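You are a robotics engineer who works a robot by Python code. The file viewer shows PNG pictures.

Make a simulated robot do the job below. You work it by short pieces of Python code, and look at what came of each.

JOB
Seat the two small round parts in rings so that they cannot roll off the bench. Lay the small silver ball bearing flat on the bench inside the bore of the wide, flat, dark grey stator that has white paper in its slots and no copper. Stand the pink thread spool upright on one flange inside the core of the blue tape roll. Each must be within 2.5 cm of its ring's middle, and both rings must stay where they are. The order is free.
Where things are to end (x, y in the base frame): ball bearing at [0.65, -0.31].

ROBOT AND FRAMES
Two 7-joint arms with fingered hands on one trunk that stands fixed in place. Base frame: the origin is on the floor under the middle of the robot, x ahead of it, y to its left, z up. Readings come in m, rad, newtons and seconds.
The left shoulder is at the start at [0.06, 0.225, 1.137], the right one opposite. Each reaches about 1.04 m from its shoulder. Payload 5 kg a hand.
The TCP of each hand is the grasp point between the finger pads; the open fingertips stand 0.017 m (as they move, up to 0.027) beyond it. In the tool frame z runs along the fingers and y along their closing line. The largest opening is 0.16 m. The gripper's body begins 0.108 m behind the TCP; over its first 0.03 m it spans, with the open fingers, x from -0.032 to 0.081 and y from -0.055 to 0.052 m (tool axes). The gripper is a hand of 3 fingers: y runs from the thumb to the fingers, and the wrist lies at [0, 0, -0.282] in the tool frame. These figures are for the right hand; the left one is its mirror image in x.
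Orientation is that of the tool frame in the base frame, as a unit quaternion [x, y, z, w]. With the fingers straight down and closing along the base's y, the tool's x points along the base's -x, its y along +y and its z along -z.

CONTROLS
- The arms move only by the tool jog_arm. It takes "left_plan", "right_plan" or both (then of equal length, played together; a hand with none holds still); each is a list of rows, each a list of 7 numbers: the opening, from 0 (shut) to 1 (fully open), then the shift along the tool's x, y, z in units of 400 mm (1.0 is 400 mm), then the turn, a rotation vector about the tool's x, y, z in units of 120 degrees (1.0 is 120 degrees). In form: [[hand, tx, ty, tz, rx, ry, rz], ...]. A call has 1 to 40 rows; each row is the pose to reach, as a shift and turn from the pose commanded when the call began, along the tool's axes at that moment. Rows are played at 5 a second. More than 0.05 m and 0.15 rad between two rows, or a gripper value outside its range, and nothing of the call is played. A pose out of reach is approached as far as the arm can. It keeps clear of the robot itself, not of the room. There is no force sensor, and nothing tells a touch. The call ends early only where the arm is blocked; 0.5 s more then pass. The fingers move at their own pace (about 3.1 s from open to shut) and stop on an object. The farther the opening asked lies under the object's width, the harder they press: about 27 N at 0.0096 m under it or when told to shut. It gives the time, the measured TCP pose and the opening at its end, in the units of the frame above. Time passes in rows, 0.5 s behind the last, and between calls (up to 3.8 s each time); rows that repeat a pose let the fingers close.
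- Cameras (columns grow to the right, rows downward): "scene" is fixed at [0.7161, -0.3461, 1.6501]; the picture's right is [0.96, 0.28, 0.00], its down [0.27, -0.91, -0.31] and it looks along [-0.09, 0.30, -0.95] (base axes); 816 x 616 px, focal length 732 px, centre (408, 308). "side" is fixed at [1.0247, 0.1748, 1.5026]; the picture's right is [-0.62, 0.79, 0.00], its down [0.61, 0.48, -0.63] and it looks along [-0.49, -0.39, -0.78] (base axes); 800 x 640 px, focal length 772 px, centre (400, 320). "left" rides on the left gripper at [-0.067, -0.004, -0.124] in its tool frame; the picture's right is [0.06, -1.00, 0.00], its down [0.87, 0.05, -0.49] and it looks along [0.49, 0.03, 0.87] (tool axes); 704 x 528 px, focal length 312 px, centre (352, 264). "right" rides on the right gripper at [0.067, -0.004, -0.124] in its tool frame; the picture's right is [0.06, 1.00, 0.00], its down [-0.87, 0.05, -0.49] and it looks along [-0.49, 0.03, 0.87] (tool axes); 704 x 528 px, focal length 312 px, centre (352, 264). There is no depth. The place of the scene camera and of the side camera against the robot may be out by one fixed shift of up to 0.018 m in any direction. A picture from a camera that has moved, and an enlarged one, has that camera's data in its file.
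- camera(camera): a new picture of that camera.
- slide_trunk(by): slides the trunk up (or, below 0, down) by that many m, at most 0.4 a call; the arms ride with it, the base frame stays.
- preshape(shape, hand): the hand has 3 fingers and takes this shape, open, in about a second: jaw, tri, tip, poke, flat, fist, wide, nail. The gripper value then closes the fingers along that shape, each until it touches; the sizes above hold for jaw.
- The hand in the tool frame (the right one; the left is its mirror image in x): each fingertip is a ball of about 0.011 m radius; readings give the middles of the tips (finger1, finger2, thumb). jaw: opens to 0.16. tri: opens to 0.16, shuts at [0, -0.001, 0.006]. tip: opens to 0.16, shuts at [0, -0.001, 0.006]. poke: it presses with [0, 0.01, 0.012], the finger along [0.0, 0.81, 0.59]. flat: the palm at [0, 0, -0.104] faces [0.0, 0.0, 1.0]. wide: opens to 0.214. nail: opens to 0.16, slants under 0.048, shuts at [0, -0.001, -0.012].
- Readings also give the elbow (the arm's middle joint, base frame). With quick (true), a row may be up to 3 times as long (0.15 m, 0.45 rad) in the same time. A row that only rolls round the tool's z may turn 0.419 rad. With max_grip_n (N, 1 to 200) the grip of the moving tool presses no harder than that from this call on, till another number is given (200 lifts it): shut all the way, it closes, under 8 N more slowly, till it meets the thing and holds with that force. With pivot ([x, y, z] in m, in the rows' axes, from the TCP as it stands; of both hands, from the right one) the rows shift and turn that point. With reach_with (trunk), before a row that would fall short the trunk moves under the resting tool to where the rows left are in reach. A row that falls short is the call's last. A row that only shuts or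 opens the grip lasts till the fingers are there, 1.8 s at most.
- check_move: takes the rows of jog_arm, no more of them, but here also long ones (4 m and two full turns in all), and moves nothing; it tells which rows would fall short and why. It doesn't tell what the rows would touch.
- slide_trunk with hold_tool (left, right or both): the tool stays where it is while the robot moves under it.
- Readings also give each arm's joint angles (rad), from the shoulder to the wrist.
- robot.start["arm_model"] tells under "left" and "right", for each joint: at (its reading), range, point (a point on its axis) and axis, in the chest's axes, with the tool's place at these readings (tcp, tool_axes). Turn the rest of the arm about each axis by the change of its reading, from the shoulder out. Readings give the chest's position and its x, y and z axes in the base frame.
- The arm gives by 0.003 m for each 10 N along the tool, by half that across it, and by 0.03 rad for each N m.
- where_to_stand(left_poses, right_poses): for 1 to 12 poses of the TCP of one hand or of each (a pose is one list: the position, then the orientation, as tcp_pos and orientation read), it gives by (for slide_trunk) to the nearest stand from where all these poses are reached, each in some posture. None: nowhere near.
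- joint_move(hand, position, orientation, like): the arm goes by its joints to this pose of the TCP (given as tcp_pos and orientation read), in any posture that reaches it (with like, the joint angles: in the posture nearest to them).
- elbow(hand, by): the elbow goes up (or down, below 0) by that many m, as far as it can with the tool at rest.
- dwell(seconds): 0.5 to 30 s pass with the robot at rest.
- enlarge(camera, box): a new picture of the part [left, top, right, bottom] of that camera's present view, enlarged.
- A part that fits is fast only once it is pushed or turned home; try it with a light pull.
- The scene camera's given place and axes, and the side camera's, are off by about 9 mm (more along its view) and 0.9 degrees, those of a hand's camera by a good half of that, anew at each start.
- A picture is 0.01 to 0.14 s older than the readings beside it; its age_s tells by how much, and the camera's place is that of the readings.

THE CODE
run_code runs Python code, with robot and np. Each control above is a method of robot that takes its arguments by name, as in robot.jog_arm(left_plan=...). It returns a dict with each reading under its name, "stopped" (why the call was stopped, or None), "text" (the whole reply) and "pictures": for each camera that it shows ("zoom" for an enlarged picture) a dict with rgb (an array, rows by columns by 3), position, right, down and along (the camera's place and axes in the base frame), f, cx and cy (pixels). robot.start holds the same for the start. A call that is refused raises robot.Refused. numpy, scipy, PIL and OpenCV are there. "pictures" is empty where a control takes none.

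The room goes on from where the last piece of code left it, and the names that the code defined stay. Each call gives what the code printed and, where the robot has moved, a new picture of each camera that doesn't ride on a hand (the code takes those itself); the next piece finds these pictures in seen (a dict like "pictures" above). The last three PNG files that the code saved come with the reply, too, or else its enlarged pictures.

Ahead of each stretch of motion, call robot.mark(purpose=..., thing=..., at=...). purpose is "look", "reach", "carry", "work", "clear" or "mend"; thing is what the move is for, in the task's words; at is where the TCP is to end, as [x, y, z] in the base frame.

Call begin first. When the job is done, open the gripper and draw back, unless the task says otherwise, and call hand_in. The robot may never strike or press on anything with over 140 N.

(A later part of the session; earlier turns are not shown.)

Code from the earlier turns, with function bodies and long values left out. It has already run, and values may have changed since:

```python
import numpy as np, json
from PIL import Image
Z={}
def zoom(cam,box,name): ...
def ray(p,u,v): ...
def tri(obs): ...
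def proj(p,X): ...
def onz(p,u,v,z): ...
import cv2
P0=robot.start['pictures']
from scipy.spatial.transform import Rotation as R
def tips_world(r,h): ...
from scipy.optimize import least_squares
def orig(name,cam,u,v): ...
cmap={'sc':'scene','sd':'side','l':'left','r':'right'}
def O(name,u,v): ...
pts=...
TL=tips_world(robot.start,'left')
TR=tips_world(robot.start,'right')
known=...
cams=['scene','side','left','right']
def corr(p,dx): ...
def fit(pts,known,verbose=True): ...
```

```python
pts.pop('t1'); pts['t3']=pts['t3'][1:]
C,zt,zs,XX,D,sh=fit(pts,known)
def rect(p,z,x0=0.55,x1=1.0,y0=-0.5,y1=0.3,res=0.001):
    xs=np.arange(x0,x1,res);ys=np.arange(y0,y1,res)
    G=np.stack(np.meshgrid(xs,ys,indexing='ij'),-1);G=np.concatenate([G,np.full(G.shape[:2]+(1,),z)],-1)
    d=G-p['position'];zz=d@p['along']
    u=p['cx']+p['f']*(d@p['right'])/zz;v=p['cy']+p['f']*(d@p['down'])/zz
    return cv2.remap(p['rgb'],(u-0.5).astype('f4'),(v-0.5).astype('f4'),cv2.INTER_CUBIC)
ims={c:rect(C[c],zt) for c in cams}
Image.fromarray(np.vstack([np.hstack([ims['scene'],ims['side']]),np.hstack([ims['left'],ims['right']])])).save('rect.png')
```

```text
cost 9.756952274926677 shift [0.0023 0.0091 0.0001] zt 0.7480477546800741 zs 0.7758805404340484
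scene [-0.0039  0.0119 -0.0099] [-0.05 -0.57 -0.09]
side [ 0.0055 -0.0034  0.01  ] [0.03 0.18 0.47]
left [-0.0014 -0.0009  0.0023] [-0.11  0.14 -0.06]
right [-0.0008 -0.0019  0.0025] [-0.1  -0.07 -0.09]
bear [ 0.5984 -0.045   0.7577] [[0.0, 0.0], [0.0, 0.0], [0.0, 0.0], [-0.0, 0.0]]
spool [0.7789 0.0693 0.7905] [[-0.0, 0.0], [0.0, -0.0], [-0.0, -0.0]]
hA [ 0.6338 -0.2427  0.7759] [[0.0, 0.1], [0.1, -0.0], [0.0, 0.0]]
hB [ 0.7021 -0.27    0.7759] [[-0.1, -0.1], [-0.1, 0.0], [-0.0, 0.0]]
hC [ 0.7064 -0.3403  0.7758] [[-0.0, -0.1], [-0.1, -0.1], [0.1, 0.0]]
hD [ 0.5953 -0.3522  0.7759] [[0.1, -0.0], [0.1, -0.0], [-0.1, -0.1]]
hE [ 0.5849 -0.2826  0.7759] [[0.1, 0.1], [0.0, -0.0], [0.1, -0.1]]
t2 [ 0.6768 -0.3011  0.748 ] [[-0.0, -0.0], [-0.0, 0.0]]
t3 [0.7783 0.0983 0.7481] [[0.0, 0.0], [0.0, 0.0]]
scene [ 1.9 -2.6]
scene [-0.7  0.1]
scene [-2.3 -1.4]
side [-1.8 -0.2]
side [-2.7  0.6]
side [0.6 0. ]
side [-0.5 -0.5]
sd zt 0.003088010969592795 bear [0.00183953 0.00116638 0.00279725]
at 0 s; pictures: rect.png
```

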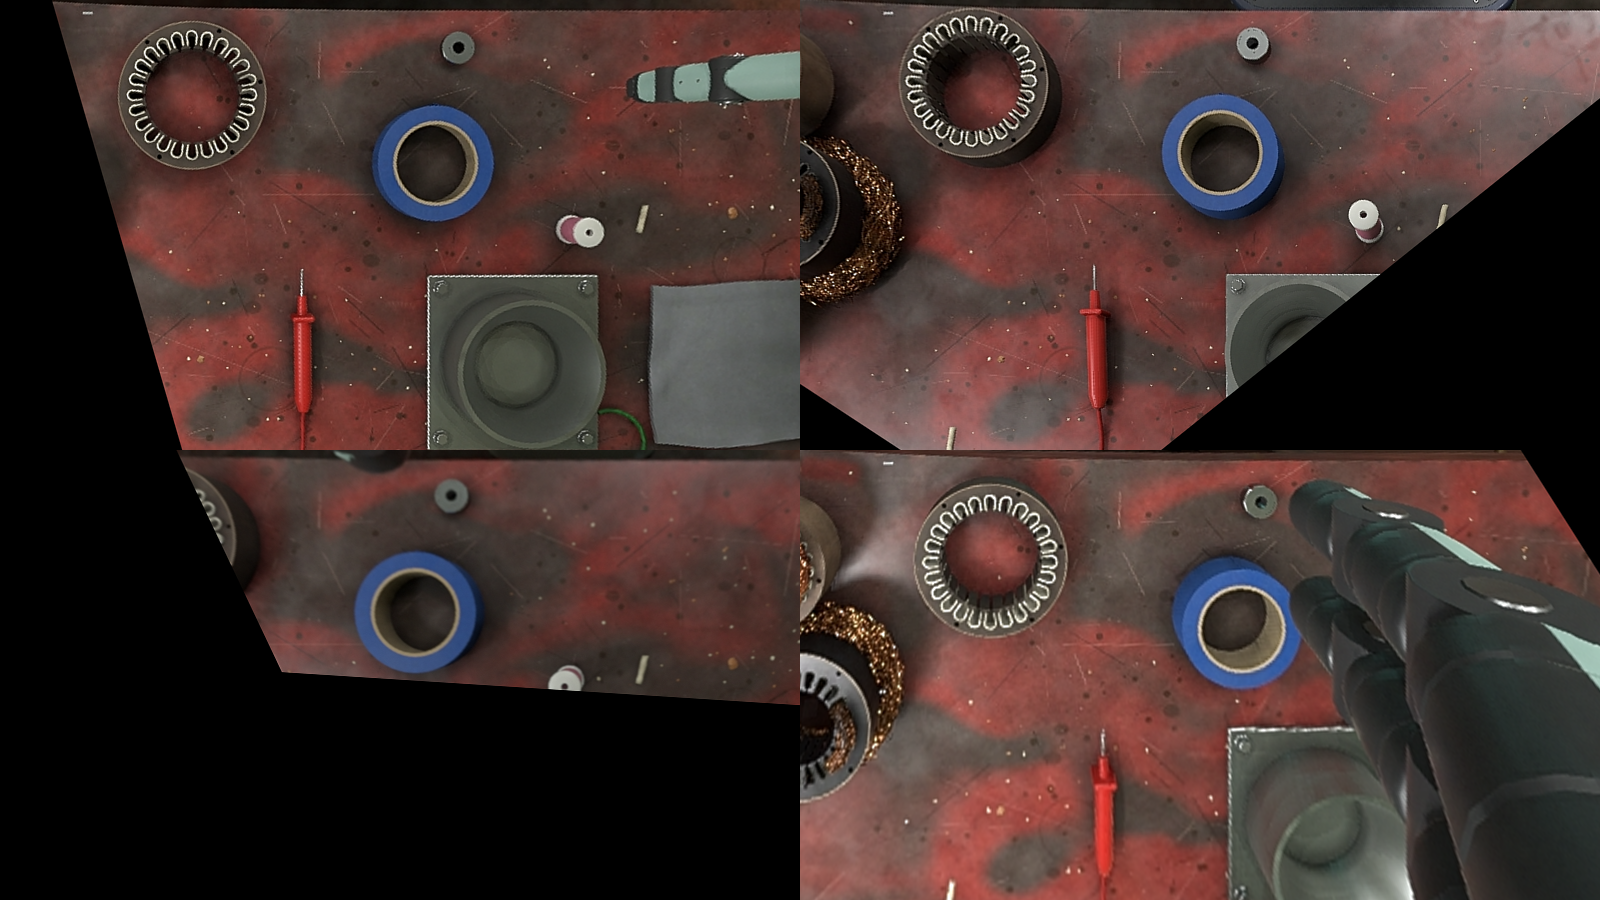

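```python
def hp(im):
    g=cv2.cvtColor(im,cv2.COLOR_RGB2GRAY).astype('f4')
    return cv2.GaussianBlur(g,(0,0),1.2)-cv2.GaussianBlur(g,(0,0),5)
H={c:hp(ims[c]) for c in cams}
def free(x,y):
    for cx,cy,r in [(0.648,-0.31,0.115),(0.715,-0.07,0.10),(0.598,-0.045,0.04),(0.779,0.072,0.055),(0.77,0.143,0.035)]:
        if np.hypot(x-cx,y-cy)<r: return False
    if x>0.80 and y>-0.10: return False
    if x>0.79 and abs(y+0.2)<0.04: return False
    if y<-0.38 or x<0.585: return False
    return True
pts2=dict(pts);k=0;w=16
for i in range(36,420,32):
  for j in range(60,770,32):
    x=0.55+i*.001;y=-0.5+j*.001
    if not free(x,y): continue
    ref='scene' if ims['scene'][i-w:i+w+1,j-w:j+w+1].min()>0 and not (y>0.1 and x<0.68) else 'side'
    t=H[ref][i-w:i+w+1,j-w:j+w+1]
    ob=[(ref,proj(C[ref],[x,y,zt]))]
    for c in cams:
        if c==ref: continue
        s=H[c][i-w-6:i+w+7,j-w-6:j+w+7]
        if s.shape!=(2*w+13,2*w+13) or ims[c][i-w-6:i+w+7,j-w-6:j+w+7].sum(-1).min()==0: continue
        m=cv2.matchTemplate(s,t,cv2.TM_CCOEFF_NORMED);a,b=np.unravel_index(m.argmax(),m.shape)
        if m.max()<0.8 or a in(0,12) or b in(0,12): continue
        da=0.5*(m[a-1,b]-m[a+1,b])/(m[a-1,b]-2*m[a,b]+m[a+1,b]);db=0.5*(m[a,b-1]-m[a,b+1])/(m[a,b-1]-2*m[a,b]+m[a,b+1])
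        ob.append((c,proj(C[c],[x+(a-6+da)*.001,y+(b-6+db)*.001,zt])))
    if len(ob)>2 : pts2['m%d'%k]=ob;k+=1
print(k)
C,zt,zs,XX,D,sh=fit(pts2,known)
```

```text
57
cost 12.61256196327626 shift [0.0012 0.0086 0.0003] zt 0.7473970180904933 zs 0.7754003430342525
scene [-0.0049  0.0121 -0.0103] [-0.03 -0.73 -0.11]
side [ 0.0059 -0.0035  0.0113] [0.1  0.06 0.43]
left [-0.001  -0.0012  0.002 ] [-0.05  0.17 -0.01]
right [ 0.0006 -0.0018  0.0024] [-0.09  0.08 -0.13]
bear [ 0.5988 -0.045   0.7573] [[0.0, 0.0], [-0.1, -0.0], [-0.0, 0.0], [0.0, -0.0]]
spool [0.7792 0.0694 0.7901] [[-0.1, 0.0], [0.1, -0.0], [0.0, -0.1]]
hA [ 0.634  -0.2427  0.7754] [[0.0, 0.1], [0.1, 0.0], [0.0, 0.0]]
hB [ 0.7024 -0.2701  0.7754] [[-0.1, -0.0], [0.0, 0.1], [-0.0, 0.1]]
hC [ 0.7066 -0.3404  0.7754] [[-0.1, -0.0], [-0.0, -0.0], [0.0, 0.1]]
hD [ 0.5956 -0.3522  0.7754] [[0.1, 0.0], [0.1, -0.0], [-0.1, -0.0]]
hE [ 0.5851 -0.2825  0.7754] [[0.1, 0.1], [0.0, -0.0], [0.1, -0.1]]
t2 [ 0.6771 -0.3011  0.7472] [[-0.1, -0.0], [0.0, 0.1]]
t3 [0.7786 0.0984 0.7474] [[0.0, 0.0], [0.1, -0.0]]
scene [ 2.1 -2.7]
scene [-0.4  0. ]
scene [-2.  -1.3]
side [-1.8 -0.3]
side [-2.7  0.5]
side [0.6 0.1]
side [-0.8 -0.6]
sd zt 0.002297681677009607 bear [0.00140366 0.00090479 0.00224207]
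at 0 s; pictures: none, as the robot has not moved
```

```python
def cz(name):
    c=cmap[name.split('_')[0]];q=dict(Z[name])
    for k in ['position','right','down','along']: q[k]=C[c][k]
    return q
def circfit(obs,z0):
    def res(x):
        r=[]
        for n,L in obs.items():
            for u,v in L:
                X=onz(cz(n),u,v,x[2]);r.append(np.hypot(X[0]-x[0],X[1]-x[1])-x[3])
        return np.array(r)*1000
    n=list(obs)[0];c=np.mean([onz(cz(n),u,v,z0) for u,v in obs[n]],0)
    s=least_squares(res,[c[0],c[1],z0,0.03],x_scale=0.001);return s.x.round(4),np.abs(s.fun).max().round(2)
print('tape inner',circfit({'sc_tape':[(247,298),(564,300),(403,145),(408,452)],'sd_tape':[(230,290),(578,290),(404,135),(404,445)],'r_tape':[(223,308),(495,258),(385,174),(330,397)],'l_tape':[(220,312),(496,225),(402,120),(320,424)]},0.775))
print('tape outer',circfit({'sc_tape':[(171,298),(639,303),(400,75),(410,526)],'sd_tape':[(147,292),(660,292),(404,66),(404,524)]},0.775))
print('bear',circfit({'sc_bear':[(284,298),(539,298),(411,178),(411,420)],'sd_bear':[(264,304),(556,310),(404,182),(418,433)]},0.757))
print('spool',circfit({'sc_spool':[(346,238),(518,245),(428,164),(437,322)],'sd_spool':[(296,255),(534,268),(410,147),(420,382)]},0.79))
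print('stator outer',circfit({'sc_stator':[(155,299),(643,299),(399,46),(399,552)],'sd_stator':[(131,310),(664,275),(420,93),(385,503)],'r_stator':[(103,262),(557,268),(330,62),(330,476)]},0.775))
print('stator inner',circfit({'sc_stator':[(247,292),(554,280),(385,138),(413,455)],'sd_stator':[(230,290),(566,285),(415,163),(385,415)],'r_stator':[(187,262),(473,268),(315,148),(345,411)]},0.775))
def draw(name,circs):
    p=cz(name);im=p['rgb'].copy()
    for (x,y,z,r) in circs:
        a=np.linspace(0,2*np.pi,90)
        for t in a:
            u,v=proj(p,[x+r*np.cos(t),y+r*np.sin(t),z]);cv2.circle(im,(int(u),int(v)),1,(0,255,0),-1)
    return im
```

```text
tape inner (array([ 0.7132, -0.0719,  0.7723,  0.0381]), np.float64(0.25))
tape outer (array([ 0.7132, -0.072 ,  0.7726,  0.0561]), np.float64(0.1))
bear (array([ 0.5988, -0.0449,  0.7569,  0.0158]), np.float64(0.12))
spool (array([0.7793, 0.0695, 0.7896, 0.014 ]), np.float64(0.06))
stator outer (array([ 0.647 , -0.3086,  0.7753,  0.0718]), np.float64(0.25))
stator inner (array([ 0.6471, -0.3088,  0.7764,  0.0452]), np.float64(1.36))
at 0 s; pictures: none, as the robot has not moved
```

```python
SPOOL=np.array([0.7793,0.0695]);TAPE=np.array([0.7132,-0.072]);BEAR=np.array([0.5988,-0.045]);STAT=np.array([0.647,-0.3087]);ZT=0.7474
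RD=R.from_quat([0,1,0,0])
cmd={h:(np.array(robot.start[h+'_tcp_pos']),R.from_quat(robot.start[h+'_orientation'])) for h in['left','right']}
def rows(h,poses):
    p0,R0=cmd[h];out=[]
    for p,Rr,g in poses:
        t=R0.inv().apply(np.array(p)-p0)/0.4
        w=(R0.inv()*Rr).as_rotvec()/np.radians(120)
        out.append([float(np.clip(g,0,1))]+t.tolist()+w.tolist())
    return out
r=robot.check_move(left_plan=rows('left',[([*SPOOL,0.87],RD,.35),([*SPOOL,0.79],RD,.35),([*SPOOL,0.85],RD,.35),([*TAPE,0.85],RD,.35),([*TAPE,0.79],RD,.35),([*TAPE,0.88],RD,.35),([0.66,0.16,0.97],RD,.35)]))
print(r['text'])
r=robot.check_move(right_plan=rows('right',[([0.58,-0.1,0.9],RD,.35),([*BEAR,0.77],RD,.35),([*BEAR,0.84],RD,.35),([*STAT,0.84],RD,.35),([*STAT,0.77],RD,.35)]))
print(r['text'])
```

```text
every row is in reach
left fingertips at the last pose, as now bent (base frame): [[0.675, 0.251, 0.965], [0.645, 0.251, 0.965], [0.66, 0.068, 0.965]]
every row is in reach
right fingertips at the last pose, as now bent (base frame): [[0.631, -0.218, 0.763], [0.661, -0.218, 0.763], [0.646, -0.4, 0.765]]
at 0 s; pictures: scene, side
```

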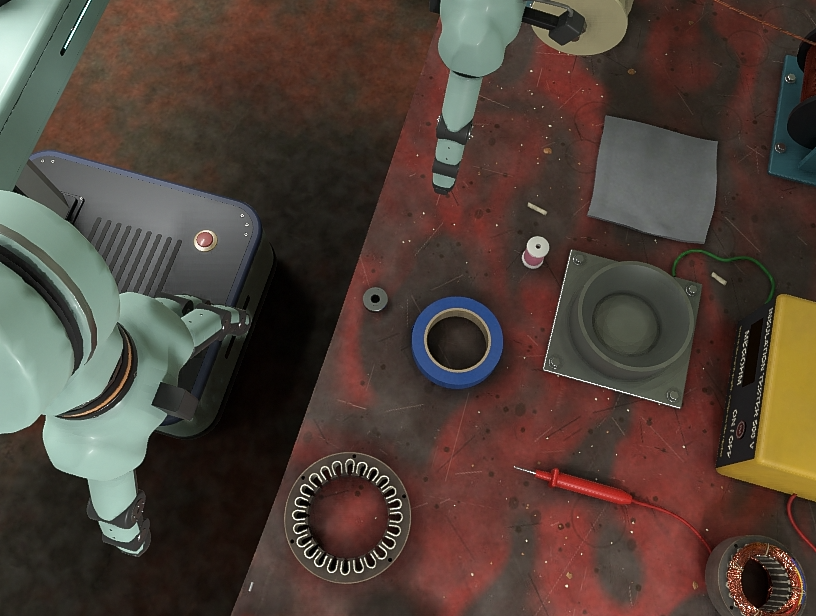

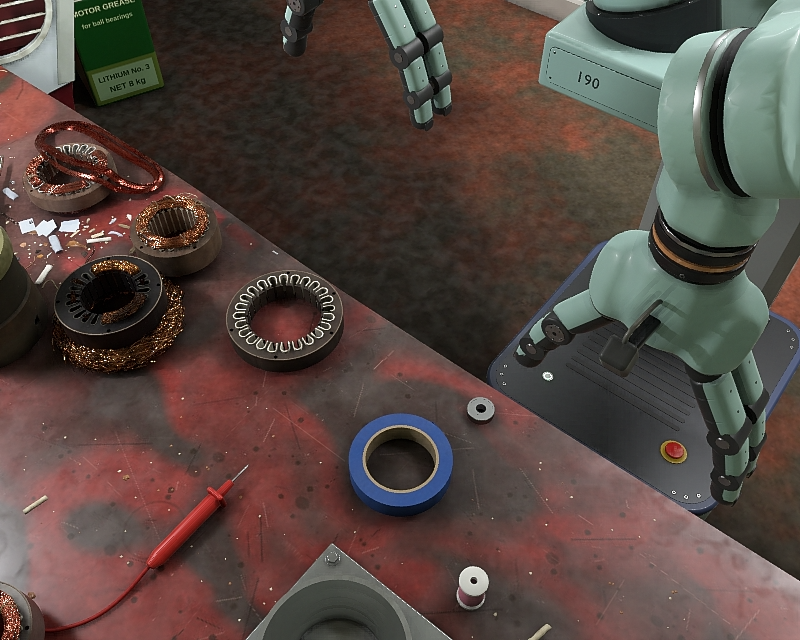

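```python
from scipy.spatial.transform import Slerp
grip={'left':1.0,'right':1.0}
last=robot.start
def bez(ctrl,n=400):
    ctrl=np.array(ctrl,float);t=np.linspace(0,1,n)[:,None,None];P=np.repeat(ctrl[None],n,0)
    while P.shape[1]>1: P=P[:,:-1]*(1-t)+P[:,1:]*t
    return P[:,0]
def path(h,ctrl,n,R1=None,g=None,gn=None):
    p0,R0=cmd[h];R1=R0 if R1 is None else R1
    B=bez([p0]+list(ctrl));s=np.r_[0,np.cumsum(np.linalg.norm(np.diff(B,axis=0),axis=1))]
    sl=Slerp([0,1],R.concatenate([R0,R1]));out=[]
    g0=grip[h];g=g0 if g is None else g;gn=gn or n
    for i in range(1,n+1):
        u=i/n;e=u*u*(3-2*u)
        p=np.array([np.interp(e*s[-1],s,B[:,k]) for k in range(3)]) if s[-1]>1e-9 else p0
        out.append((p,sl(e),g0+(g-g0)*min(1,i/gn)))
    return out
def show(r,h):
    print(r['stopped'],'t',r['time_s'],'tcp',r[h+'_tcp_pos'],'q',r[h+'_orientation'],'w',r[h+'_gripper_width'],'\n tips',r[h+'_fingertips'],'\n world',tips_world(r,h).round(4).tolist(),'\n joints',r[h+'_joint angles'],'chest',r.get('chest position'))
def go(h,poses,**kw):
    global last
    r=robot.jog_arm(**{h+'_plan':rows(h,poses)},**kw);last=r
    cmd[h]=(np.array(poses[-1][0]),poses[-1][1]);grip[h]=poses[-1][2]
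    show(r,h)
    if r['stopped']: print(r['text'])
    return r
tgt=[SPOOL[0],SPOOL[1]-0.002,0.84]
robot.mark(purpose='reach',thing='pink thread spool',at=[tgt[0],tgt[1],0.793])
r=go('left',path('left',[[tgt[0],tgt[1],0.93],tgt],12,R1=RD,g=0.052/0.16,gn=10))
print(r['text'])
pl=robot.camera(camera='left')['pictures']['left'];Image.fromarray(pl['rgb']).save('l1.png')
```

```text
None t 2.9 tcp [0.7793, 0.0675, 0.8396] q [0.0, 1.0, -0.001, 0.0] w 0.0477 
 tips [[-0.0156, 0.0331, 0.0053], [0.0153, 0.0336, 0.0058], [-0.0001, -0.036, 0.0034]] 
 world [[0.7949, 0.1006, 0.8342], [0.764, 0.1011, 0.8337], [0.7794, 0.0315, 0.8363]] 
 joints [-0.243, 1.339, -0.148, 0.702, -0.613, 1.401, 1.464] chest [0.0002, 0.0005, 1.138]
time_s: 2.9
left_tcp_pos: [0.7793, 0.0675, 0.8396]
left_orientation: [0.0, 1.0, -0.001, 0.0]
left_gripper_width: 0.0477
left_shape: jaw
left_fingertips: [[-0.0156, 0.0331, 0.0053], [0.0153, 0.0336, 0.0058], [-0.0001, -0.036, 0.0034]]
left_joint angles: [-0.243, 1.339, -0.148, 0.702, -0.613, 1.401, 1.464]
left_elbow: [0.4494, 0.1596, 1.218]
right_tcp_pos: [0.5187, -0.2835, 1.0605]
right_orientation: [0.0, 1.0, 0.0, 0.0]
right_gripper_width: 0.1597
right_shape: jaw
right_fingertips: [[0.0145, 0.0899, 0.0075], [-0.0151, 0.0906, 0.0068], [0.0007, -0.0922, 0.005]]
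right_joint angles: [0.105, 0.269, 0.166, 1.895, -0.798, 1.232, -1.611]
right_elbow: [0.2035, -0.3626, 1.4871]
left joints allow a turn about the tool's z of: [4.538, -1.745]
trunk travel left (down, up): [-0.525, 0.065]
chest position: [0.0002, 0.0005, 1.138]
chest axes: [[1.0, 0.0, -0.0001], [0.0, 1.0, 0.0], [0.0001, 0.0, 1.0]]
at 3 s; pictures: scene, side, l1.png
```

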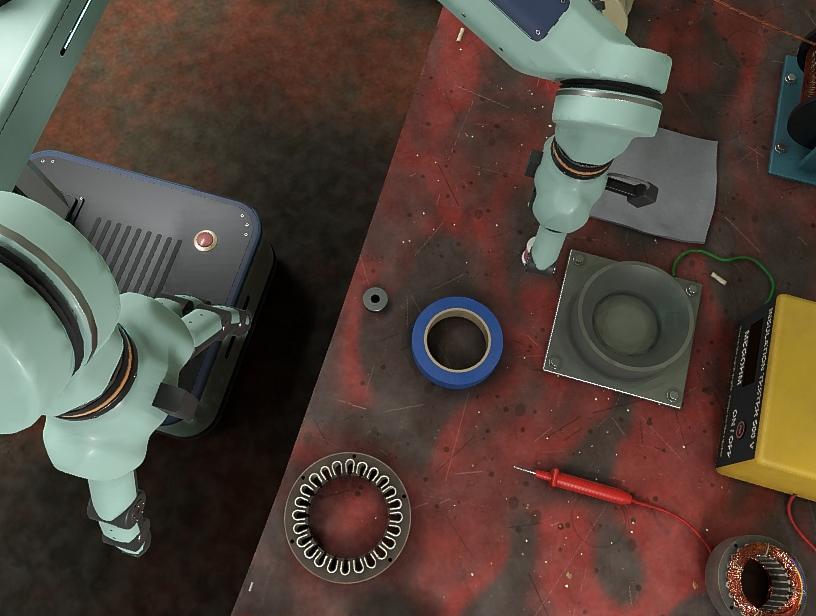

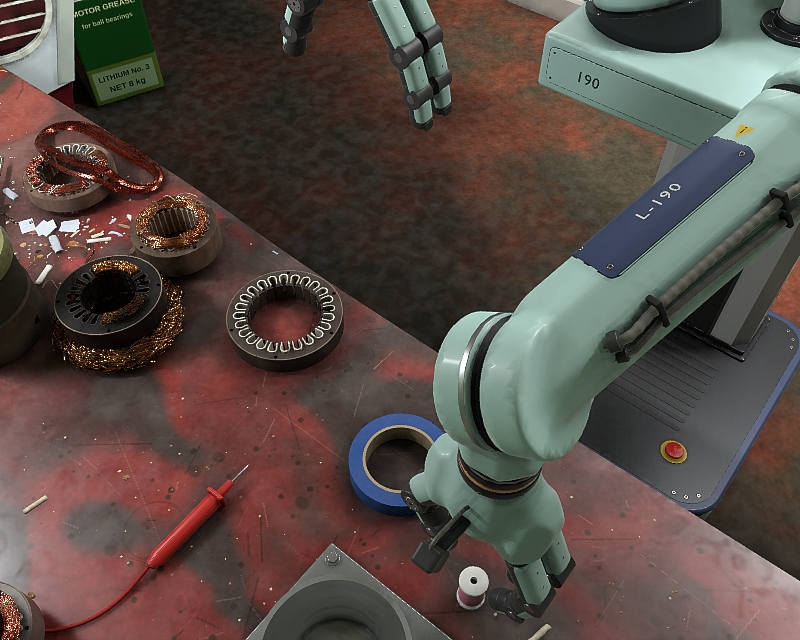

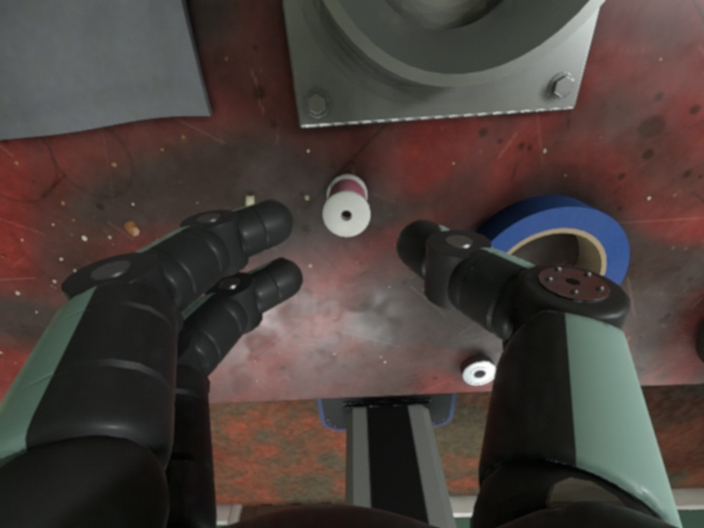

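```python
def hc(p,h,r):
    # apply fitted mount correction, expressed in the tool frame
    Rt=R.from_quat(r[h+'_orientation']);R0=R.from_quat(robot.start[h+'_orientation'])
    dR=Rt*R0.inv()
    return corr(p,np.r_[dR.apply(D[h][:3]),dR.apply(D[h][3:])])
r1=last
zl=zoom('left',[160,150,560,350],'l_1z')
zoom('left',[300,160,400,250],'l_1s')
zoom('side',[380,450,600,630],'sd_1')
plc=hc(pl,'left',r1)
print('spool pred',proj(plc,[*SPOOL,0.7897]),'bear pred',proj(plc,[*BEAR,0.757]))
print('tips pred',[proj(plc,t).round(1) for t in tips_world(r1,'left')])
def intool(p,r,h,u,v,xt):
    Rt=R.from_quat(r[h+'_orientation']);o,d=ray(p,u,v);o=Rt.inv().apply(o-np.array(r[h+'_tcp_pos']));d=Rt.inv().apply(d)
    return (o+d*(xt-o[0])/d[0]).round(4)
for n,u,v,xt in [('f1 dist',205,218,-0.028),('f1 mid',103,273,-0.029),('f2 dist',232,283,0.002),('th dist',459,241,-0.014),('th mid',576,283,-0.016)]:
    print(n,intool(plc,r1,'left',u,v,xt))
```

```text
l_1z {'position': array([0.8443, 0.0639, 0.9633]), 'right': array([-6.210e-02, -9.981e-01,  8.000e-04]), 'down': array([-0.8684,  0.0544,  0.4929]), 'along': array([-0.4919,  0.0299, -0.8701]), 'f': 550.0, 'cx': 337.9, 'cy': 288.6, 'age_s': 0.026, 'rgb': (528, 704, 3)}
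l_1s {'position': array([0.8443, 0.0639, 0.9633]), 'right': array([-6.210e-02, -9.981e-01,  8.000e-04]), 'down': array([-0.8684,  0.0544,  0.4929]), 'along': array([-0.4919,  0.0299, -0.8701]), 'f': 1833.5, 'cx': 363.7, 'cy': 610.1, 'age_s': 0.026, 'rgb': (528, 704, 3)}
sd_1 {'position': array([1.0247, 0.1748, 1.5026]), 'right': array([-0.6187,  0.7856,  0.    ]), 'down': array([ 0.6118,  0.4818, -0.6273]), 'along': array([-0.4929, -0.3881, -0.7788]), 'f': 2744.3, 'cx': 80.0, 'cy': -462.2, 'age_s': 0.073, 'rgb': (640, 800, 3)}
spool pred [346.72780072 211.22557875] bear pred [480.00391564 371.58999753]
tips pred [array([273.2, 217. ]), array([284.1, 275.5]), array([428.4, 241.6])]
f1 dist [-0.028   0.0475 -0.0253]
f1 mid [-0.029   0.0566 -0.0621]
f2 dist [ 0.002   0.0476 -0.02  ]
th dist [-0.014  -0.0399 -0.0256]
th mid [-0.016  -0.0603 -0.0577]
at 3 s; pictures: l_1z.png, l_1s.png, sd_1.png
```

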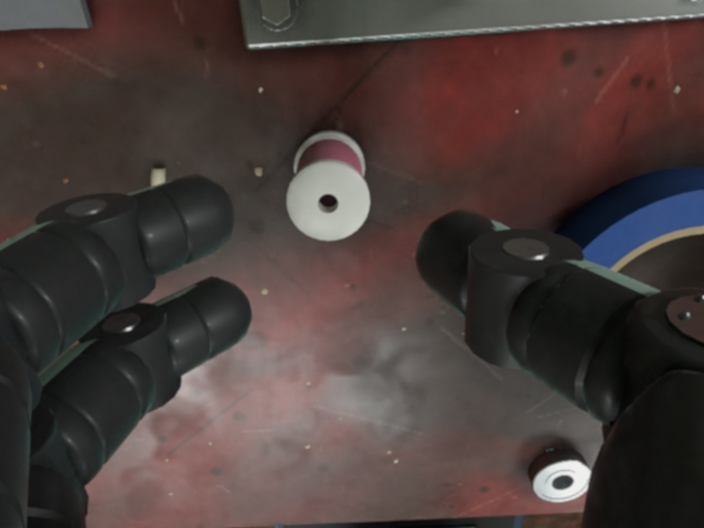

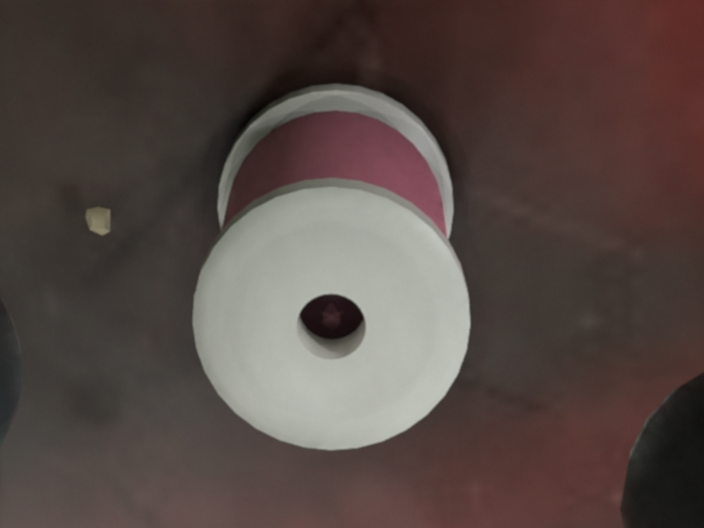

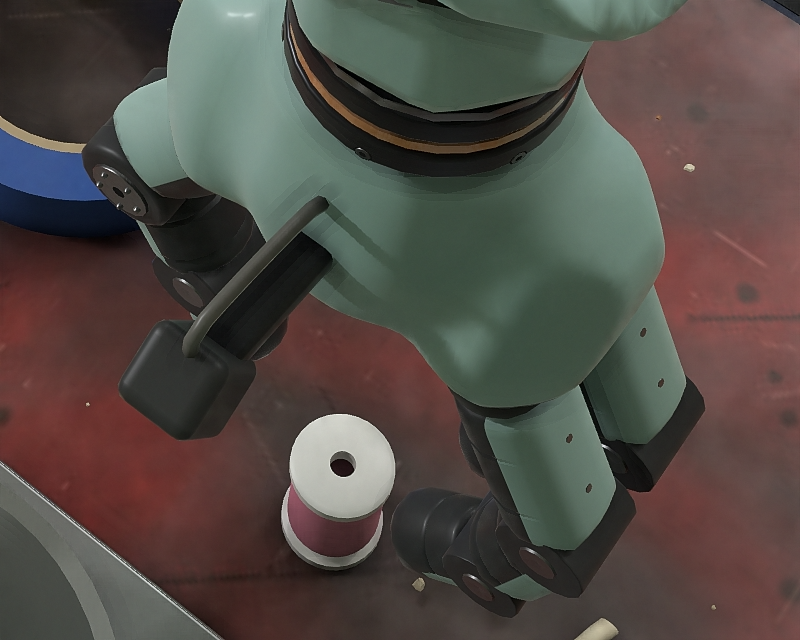

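```python
V={c:dict(p=P0[c],m=c,Rt=(R.from_quat(robot.start[c+'_orientation']) if c in('left','right') else R.identity())) for c in cams}
def addview(name,p,h,r): V[name]=dict(p=p,m=h,Rt=R.from_quat(r[h+'_orientation']))
addview('l1',pl,'left',r1)
def o2(p,q,u,v): return np.array([(u-p['cx'])/p['f']*q['f']+q['cx'],(v-p['cy'])/p['f']*q['f']+q['cy']])
def fit2(pts,known,verbose=True):
    names=list(pts);extra=[v for v in V if v not in cams]
    X0=np.array([tri([(C.get(c,V[c]['p']),*uv) for c,uv in pts[n]])[0] for n in names])
    ne=29+6*len(extra)
    def unpack(x):
        sh=x[:3];Dm={c:x[3+6*i:9+6*i].copy() for i,c in enumerate(cams)};Cc={}
        for n,v in V.items():
            d=Dm[v['m']];d=np.r_[v['Rt'].apply(d[:3]),v['Rt'].apply(d[3:])]
            if v['m'] in('scene','side'): d[:3]+=sh
            if n in extra: i=extra.index(n);d=d+x[29+6*i:35+6*i]
            Cc[n]=corr(v['p'],d)
        return sh,Dm,Cc,x[27],x[28],x[ne:].reshape(-1,3)
    def res(x):
        sh,Dm,Cc,zt,zs,X=unpack(x)
        r=list(sh/0.010)
        for c in cams:
            s=1 if c in('scene','side') else 0.55
            r+=list(Dm[c][:3]/(0.006*s))+list(Dm[c][3:]/(np.radians(0.55)*s))
        for i in range(len(extra)): r+=list(x[29+6*i:32+6*i]/0.0006)+list(x[32+6*i:35+6*i]/0.002)
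        for n,Xn in zip(names,X):
            for c,uv in pts[n]: r+=list((proj(Cc[c],Xn)-uv)/(0.6 if n[0]=='m' else 0.3))
            if n[0] in 'tm': r.append((Xn[2]-zt)/0.0007)
            if n[0]=='h': r.append((Xn[2]-zs)/0.0003)
        for (c,uv),Xk in known: r+=list((proj(Cc[c],Xk)-uv)/(2.0 if c in('scene','side') else 3.0))
        return np.array(r)
    x0=np.r_[np.zeros(27),0.7474,0.7754,np.zeros(ne-29),X0.ravel()]
    s=least_squares(res,x0,loss='soft_l1',x_scale='jac',max_nfev=40)
    sh,Dm,Cc,zt,zs,X=unpack(s.x)
    print('cost',s.cost,'shift',sh.round(4),'zt',zt,'zs',zs)
    for c in cams: print(c,Dm[c][:3].round(4),np.degrees(Dm[c][3:]).round(2))
    for n,Xn in zip(names,X):
        if n[0]!='m': print(n,Xn.round(4),[np.round(proj(Cc[c],Xn)-uv,1).tolist() for c,uv in pts[n]])
    print([(c,(proj(Cc[c],Xk)-uv).round(1).tolist()) for (c,uv),Xk in known])
    cov=np.linalg.inv(s.jac.T@s.jac);print('sd zt',cov[27,27]**.5,'bear',np.sqrt(np.diag(cov)[ne:ne+3]))
    return Cc,zt,zs,dict(zip(names,X)),Dm
pts2['spool']=pts2['spool'][:3]+[('l1',o2(Z['l_1s'],pl,331,326))]
pts2['t3']=pts2['t3'][:2]+[('l1',o2(Z['l_1s'],pl,99,220))]
pts2['bear']=pts2['bear'][:4]+[('l1',o2(Z['l_1z'],pl,562,482))]
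T1=tips_world(r1,'left')
known2=known+[(('l1',o2(Z['l_1z'],pl,192,217)),T1[0]),(('l1',o2(Z['l_1z'],pl,214,313)),T1[1]),(('l1',o2(Z['l_1z'],pl,460,254)),T1[2])]
C2,zt2,zs2,XX2,Dm=fit2(pts2,known2)
```

```text
cost 16.2312345807847 shift [ 0.0006  0.008  -0.0004] zt 0.748874609388113 zs 0.776878953145966
scene [-0.0049  0.0128 -0.0114] [-0.02 -0.73 -0.17]
side [ 0.0054 -0.0038  0.0101] [0.03 0.08 0.39]
left [-0.0002 -0.0025 -0.0019] [0.05 0.37 0.07]
right [-0.0011 -0.0015 -0.0024] [0.08 0.1  0.18]
bear [ 0.599  -0.0456  0.7588] [[0.0, -0.0], [-0.1, -0.0], [-0.1, 0.0], [0.0, 0.0], [0.1, -0.0]]
spool [0.7789 0.0682 0.7914] [[-0.1, 0.1], [0.0, 0.1], [-0.0, -0.1], [0.0, 0.1]]
hA [ 0.6339 -0.2427  0.7769] [[0.0, 0.1], [0.1, -0.0], [0.0, 0.0]]
hB [ 0.7019 -0.2701  0.7769] [[-0.1, -0.0], [0.0, 0.1], [-0.0, 0.1]]
hC [ 0.7061 -0.3401  0.7768] [[-0.1, 0.0], [0.0, -0.0], [0.0, 0.1]]
hD [ 0.5954 -0.3518  0.7769] [[0.1, 0.0], [0.1, 0.0], [-0.1, -0.0]]
hE [ 0.5851 -0.2823  0.7769] [[0.0, 0.1], [0.0, 0.0], [0.1, -0.1]]
t2 [ 0.6767 -0.3009  0.7487] [[-0.1, -0.0], [0.0, 0.1]]
t3 [0.7782 0.0971 0.7489] [[0.1, -0.1], [0.1, 0.0], [-0.1, -0.1]]
[('scene', [2.3, -3.3]), ('scene', [-0.5, -0.1]), ('scene', [-2.3, -0.6]), ('side', [-1.8, -0.1]), ('side', [-2.7, 0.6]), ('side', [1.2, 0.8]), ('side', [1.0, 0.5]), ('l1', [1.3, -2.3]), ('l1', [-0.0, 0.8]), ('l1', [3.4, 0.9])]
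sd zt 0.0019761156604528158 bear [0.00124052 0.00072096 0.0019172 ]
at 3 s; pictures: none, as the robot has not moved
```

```python
ZT=0.749;SPOOL=XX2['spool'][:2].copy();BEAR=XX2['bear'][:2].copy();TAPE=np.array([0.7129,-0.0726]);STAT=np.array([0.6467,-0.3085])
g=[SPOOL[0],SPOOL[1]-0.0015,0.788]
robot.mark(purpose='reach',thing='pink thread spool',at=g)
ps=path('left',[g],6)
ps+= [(ps[-1][0],RD,ps[-1][2]),(ps[-1][0],RD,0.0)]
r=go('left',ps,max_grip_n=8)
pl2=robot.camera(camera='left')['pictures']['left'];r2=last
zoom('left',[230,160,480,348],'l_2z');zoom('side',[400,500,570,636],'sd_2')
```

```text
None t 6.6 tcp [0.7773, 0.0674, 0.7874] q [0.0, 1.0, -0.001, 0.0] w 0.0084 
 tips [[-0.0145, 0.0169, 0.0067], [0.0143, 0.0142, 0.007], [-0.0003, -0.0154, 0.0053]] 
 world [[0.7918, 0.0843, 0.7807], [0.763, 0.0816, 0.7804], [0.7776, 0.052, 0.7821]] 
 joints [-0.218, 1.421, -0.148, 0.668, -0.593, 1.333, 1.487] chest [0.0002, 0.0005, 1.138]
l_2z {'position': array([0.8455, 0.0639, 0.9122]), 'right': array([-6.150e-02, -9.981e-01, -1.000e-04]), 'down': array([-0.8696,  0.0536,  0.4908]), 'along': array([-0.4898,  0.0303, -0.8713]), 'f': 877.7, 'cx': 343.6, 'cy': 292.1, 'age_s': 0.035, 'rgb': (528, 704, 3)}
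sd_2 {'position': array([1.0247, 0.1748, 1.5026]), 'right': array([-0.6187,  0.7856,  0.    ]), 'down': array([ 0.6118,  0.4818, -0.6273]), 'along': array([-0.4929, -0.3881, -0.7788]), 'f': 3632.2, 'cx': 0.0, 'cy': -847.1, 'age_s': 0.049, 'rgb': (640, 800, 3)}
at 7 s; pictures: scene, side, l_2z.png, sd_2.png
```

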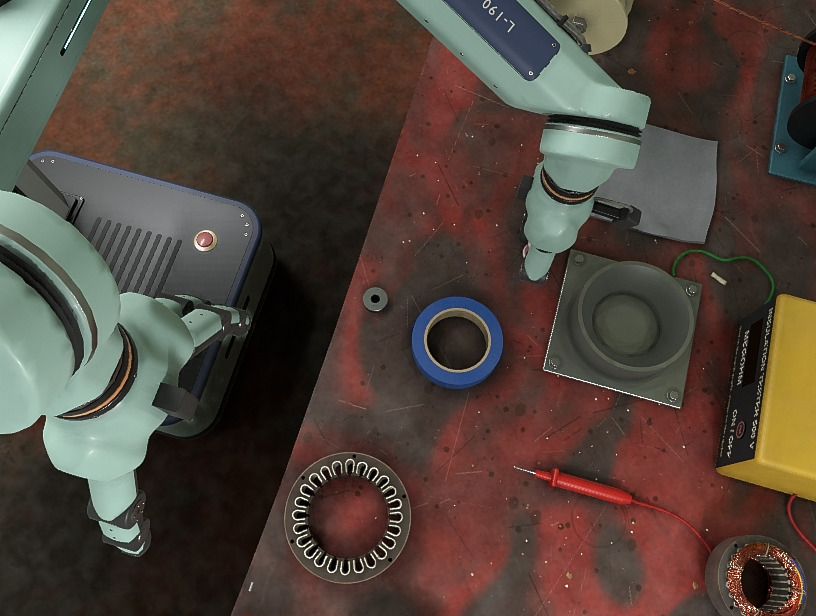

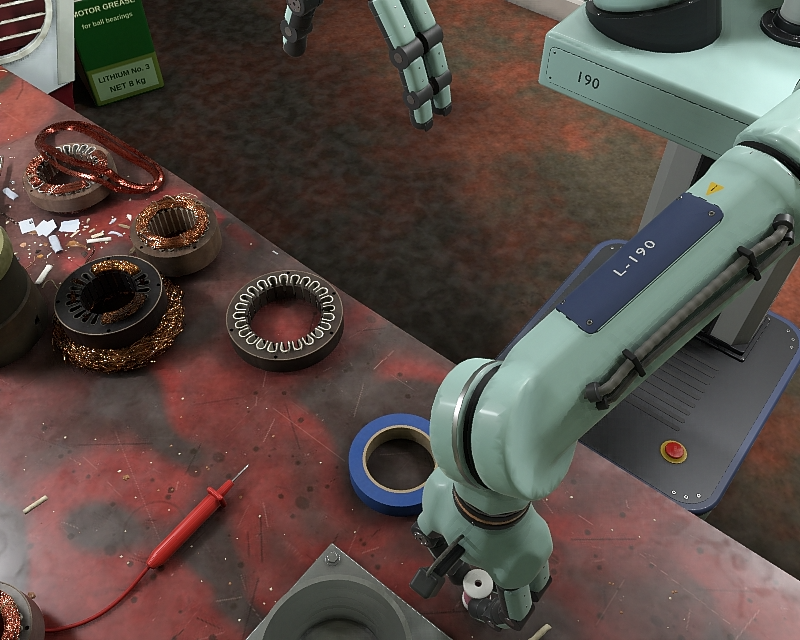

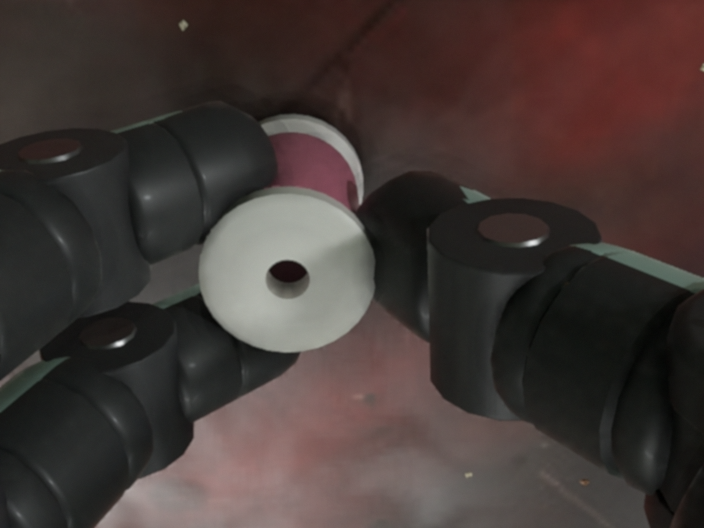

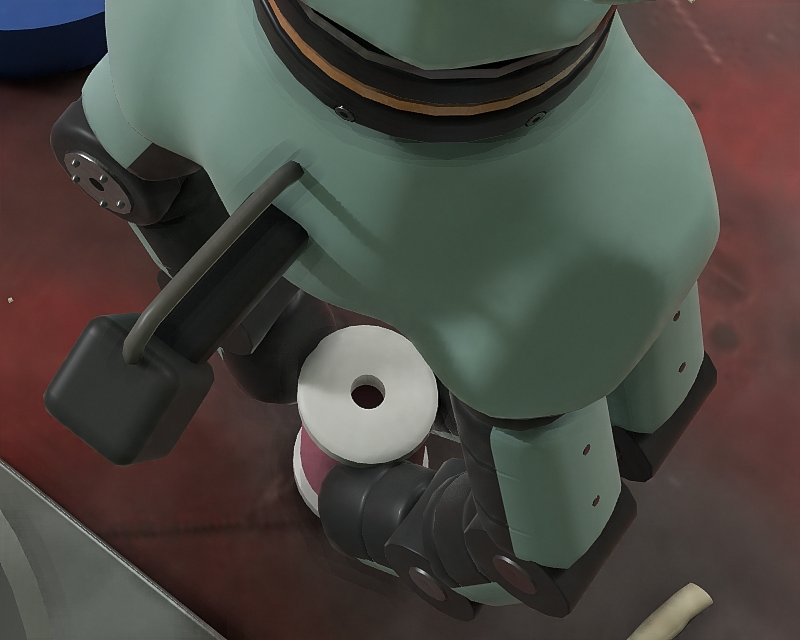

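```python
def hcam(p,h,r):
    Rt=R.from_quat(r[h+'_orientation']);d=Dm[h]
    return corr(p,np.r_[Rt.apply(d[:3]),Rt.apply(d[3:])])
def fcam(p,c):
    q=dict(p)
    for k in ['position','right','down','along']: q[k]=C2[c][k]
    return q
a=hcam(Z['l_2z'],'left',r2);b=fcam(Z['sd_2'],'side')
print(tri([(a,287,279),(b,368,392)]), onz(a,287,279,0.7914),onz(b,368,392,0.7914))
def circs(p,L):
    im=p['rgb'].copy()
    for (x,y,z,rr) in L:
        for t in np.linspace(0,2*np.pi,60):
            u,v=proj(p,[x+rr*np.cos(t),y+rr*np.sin(t),z]);cv2.circle(im,(int(u),int(v)),1,(0,255,0),-1)
    return im
S2=onz(b,368,392,0.7914)
def balls(im,p,T,rad=0.011):
    for t in T:
        u,v=proj(p,t);d=(t-p['position'])@p['along'];cv2.circle(im,(int(u),int(v)),int(rad/d*p['f']),(255,255,0),1)
    return im
L=[(*S2,0.014),(S2[0],S2[1],ZT+0.002,0.014)]
Image.fromarray(balls(circs(a,L),a,tips_world(r2,'left'))).save('a.png');Image.fromarray(balls(circs(b,L),b,tips_world(r2,'left'))).save('b.png')
```

```text
(array([0.78026245, 0.073806  , 0.79523684]), [0.0005, 0.0005]) [0.77866265 0.07450354 0.7914    ] [0.77845892 0.0729079  0.7914    ]
at 7 s; pictures: a.png, b.png
```

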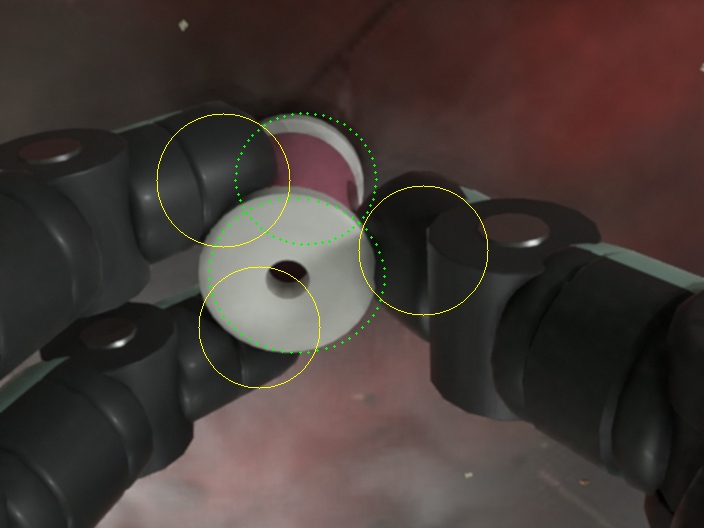

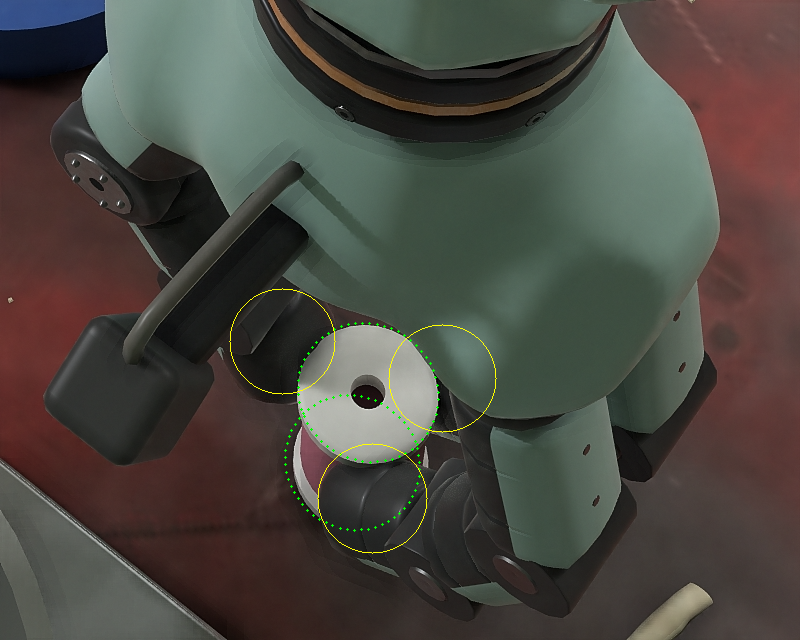

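```python
p0=cmd['left'][0]
off=np.array([0.7790,0.0738])-p0[:2]
pt=TAPE-off
robot.mark(purpose='carry',thing='pink thread spool',at=[pt[0],pt[1],0.7875])
r=go('left',path('left',[[p0[0],p0[1],0.875],[pt[0],pt[1],0.885],[pt[0],pt[1],0.822]],14))
pl3=robot.camera(camera='left')['pictures']['left'];r3=last
zoom('left',[200,90,500,315],'l_3z');zoom('side',[320,390,500,534],'sd_3');zoom('scene',[390,250,550,410],'sc_3')
```

```text
None t 9.8 tcp [0.7142, -0.0793, 0.8215] q [0.0, 1.0, -0.001, 0.0] w 0.0078 
 tips [[-0.0144, 0.0148, 0.0059], [0.0146, 0.0129, 0.0047], [0.0001, -0.0139, 0.0044]] 
 world [[0.7286, -0.0645, 0.8156], [0.6996, -0.0664, 0.8168], [0.7141, -0.0932, 0.8171]] 
 joints [-0.45, 1.367, -0.133, 0.841, -0.572, 1.281, 1.742] chest [0.0007, -0.0009, 1.1348]
l_3z {'position': array([ 0.7786, -0.0822,  0.9471]), 'right': array([-6.35e-02, -9.98e-01,  9.00e-04]), 'down': array([-0.8687,  0.0558,  0.4922]), 'along': array([-0.4913,  0.0305, -0.8705]), 'f': 733.4, 'cx': 356.7, 'cy': 408.3, 'age_s': 0.044, 'rgb': (528, 704, 3)}
sd_3 {'position': array([1.0247, 0.1748, 1.5026]), 'right': array([-0.6187,  0.7856,  0.    ]), 'down': array([ 0.6118,  0.4818, -0.6273]), 'along': array([-0.4929, -0.3881, -0.7788]), 'f': 3430.4, 'cx': 355.6, 'cy': -311.1, 'age_s': 0.057, 'rgb': (640, 800, 3)}
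sc_3 {'position': array([ 0.7161, -0.3461,  1.6501]), 'right': array([0.9599, 0.2804, 0.    ]), 'down': array([ 0.2661, -0.911 , -0.3149]), 'along': array([-0.0883,  0.3023, -0.9491]), 'f': 2818.9, 'cx': 169.3, 'cy': 223.3, 'age_s': 0.069, 'rgb': (616, 816, 3)}
at 10 s; pictures: scene, side, l_3z.png, sd_3.png, sc_3.png
```

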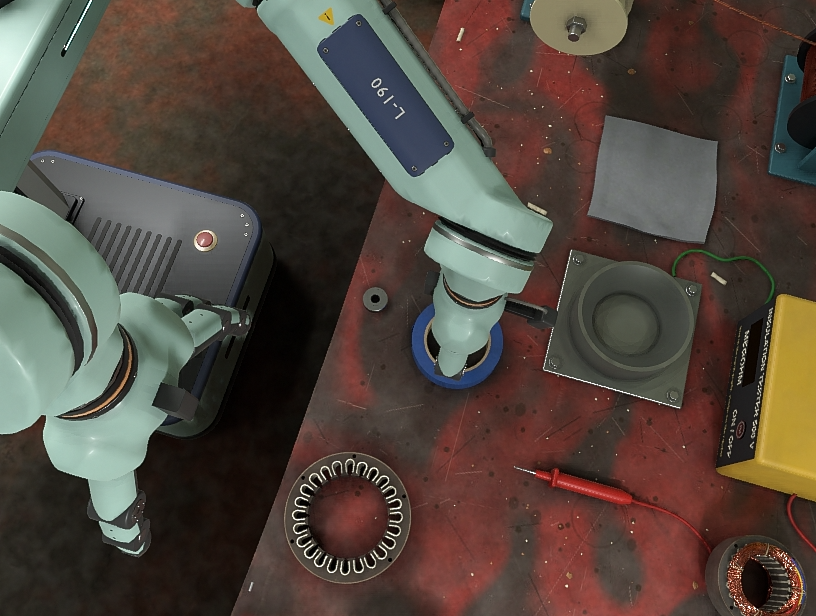

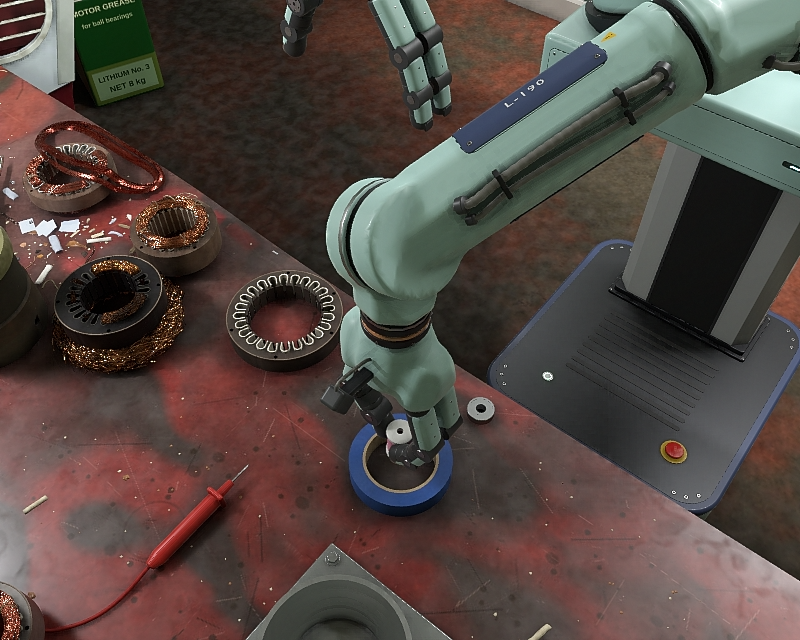

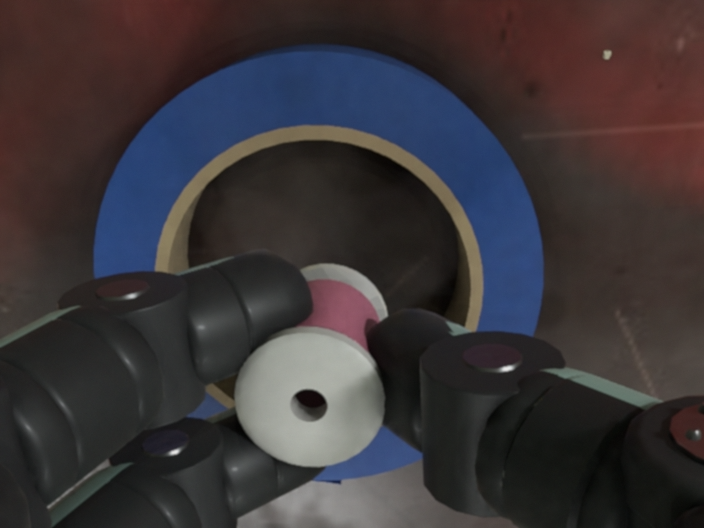

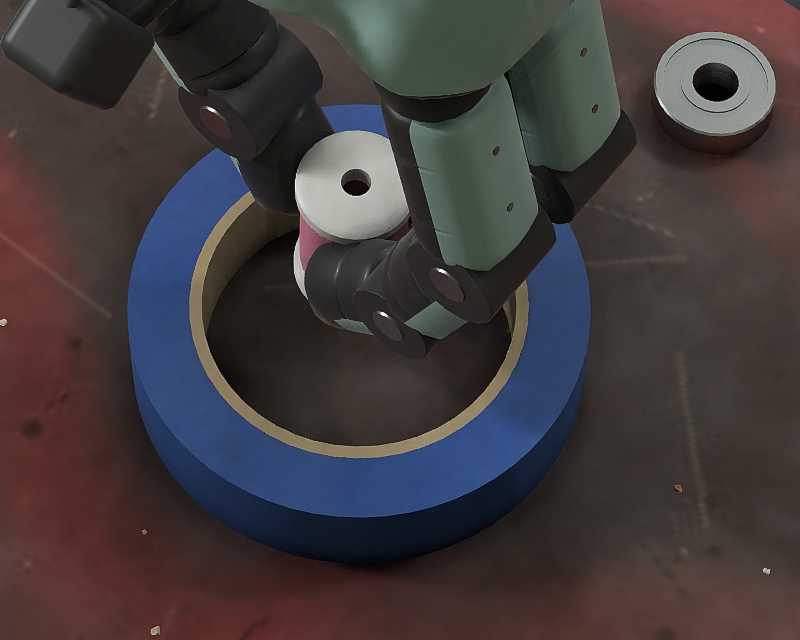

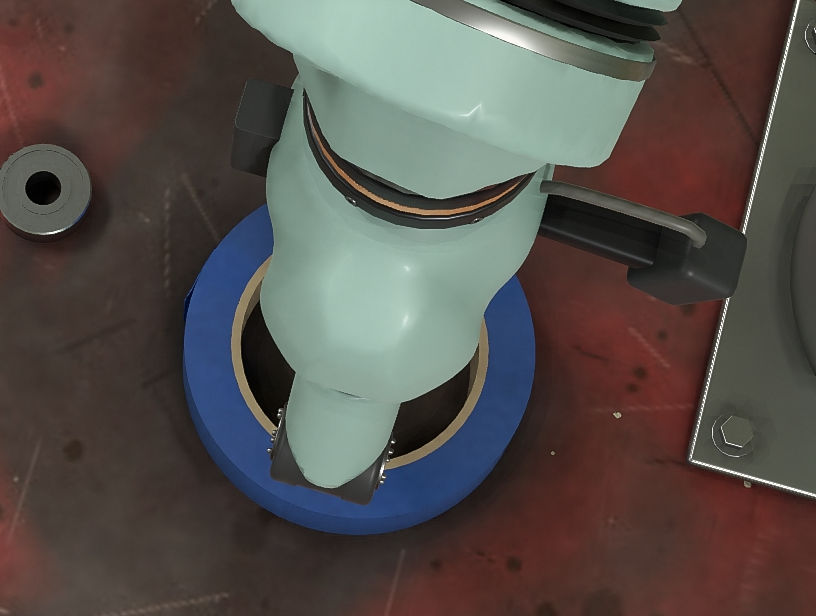

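```python
a=hcam(Z['l_3z'],'left',r3);b=fcam(Z['sd_3'],'side')
print(tri([(a,309,405),(b,356,182)]), onz(a,309,405,0.826),onz(b,356,182,0.826))
print('tape from hand cam',[onz(a,u,v,ZT+0.025).round(4) for u,v in [(94,262),(543,265),(320,479)]])
r=go('left',path('left',[[pt[0]-0.0005,pt[1]+0.0005,0.7873]],7))
r4=last
zoom('left',[200,110,500,335],'l_4z');zoom('side',[320,390,500,534],'sd_4')
```

```text
(array([ 0.71449312, -0.07206568,  0.83363267]), [0.0005, 0.0005]) [ 0.70967566 -0.07128927  0.826     ] [ 0.71144802 -0.07472491  0.826     ]
tape from hand cam [array([ 0.7243, -0.0166,  0.774 ]), array([ 0.7163, -0.1273,  0.774 ]), array([ 0.6556, -0.0664,  0.774 ])]
None t 11.7 tcp [0.7115, -0.079, 0.7864] q [0.0, 1.0, -0.001, 0.0] w 0.0078 
 tips [[-0.0144, 0.0148, 0.0059], [0.0146, 0.0129, 0.0047], [0.0001, -0.0139, 0.0044]] 
 world [[0.7259, -0.0642, 0.7805], [0.6969, -0.0661, 0.7817], [0.7114, -0.0929, 0.782]] 
 joints [-0.435, 1.419, -0.134, 0.831, -0.557, 1.229, 1.761] chest [0.0005, -0.0009, 1.1348]
l_4z {'position': array([ 0.7781, -0.0827,  0.9118]), 'right': array([-6.240e-02, -9.981e-01,  4.000e-04]), 'down': array([-0.8692,  0.0546,  0.4915]), 'along': array([-0.4905,  0.0303, -0.871 ]), 'f': 733.4, 'cx': 356.7, 'cy': 361.4, 'age_s': 0.042, 'rgb': (528, 704, 3)}
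sd_4 {'position': array([1.0247, 0.1748, 1.5026]), 'right': array([-0.6187,  0.7856,  0.    ]), 'down': array([ 0.6118,  0.4818, -0.6273]), 'along': array([-0.4929, -0.3881, -0.7788]), 'f': 3430.4, 'cx': 355.6, 'cy': -311.1, 'age_s': 0.055, 'rgb': (640, 800, 3)}
at 12 s; pictures: scene, side, l_4z.png, sd_4.png
```

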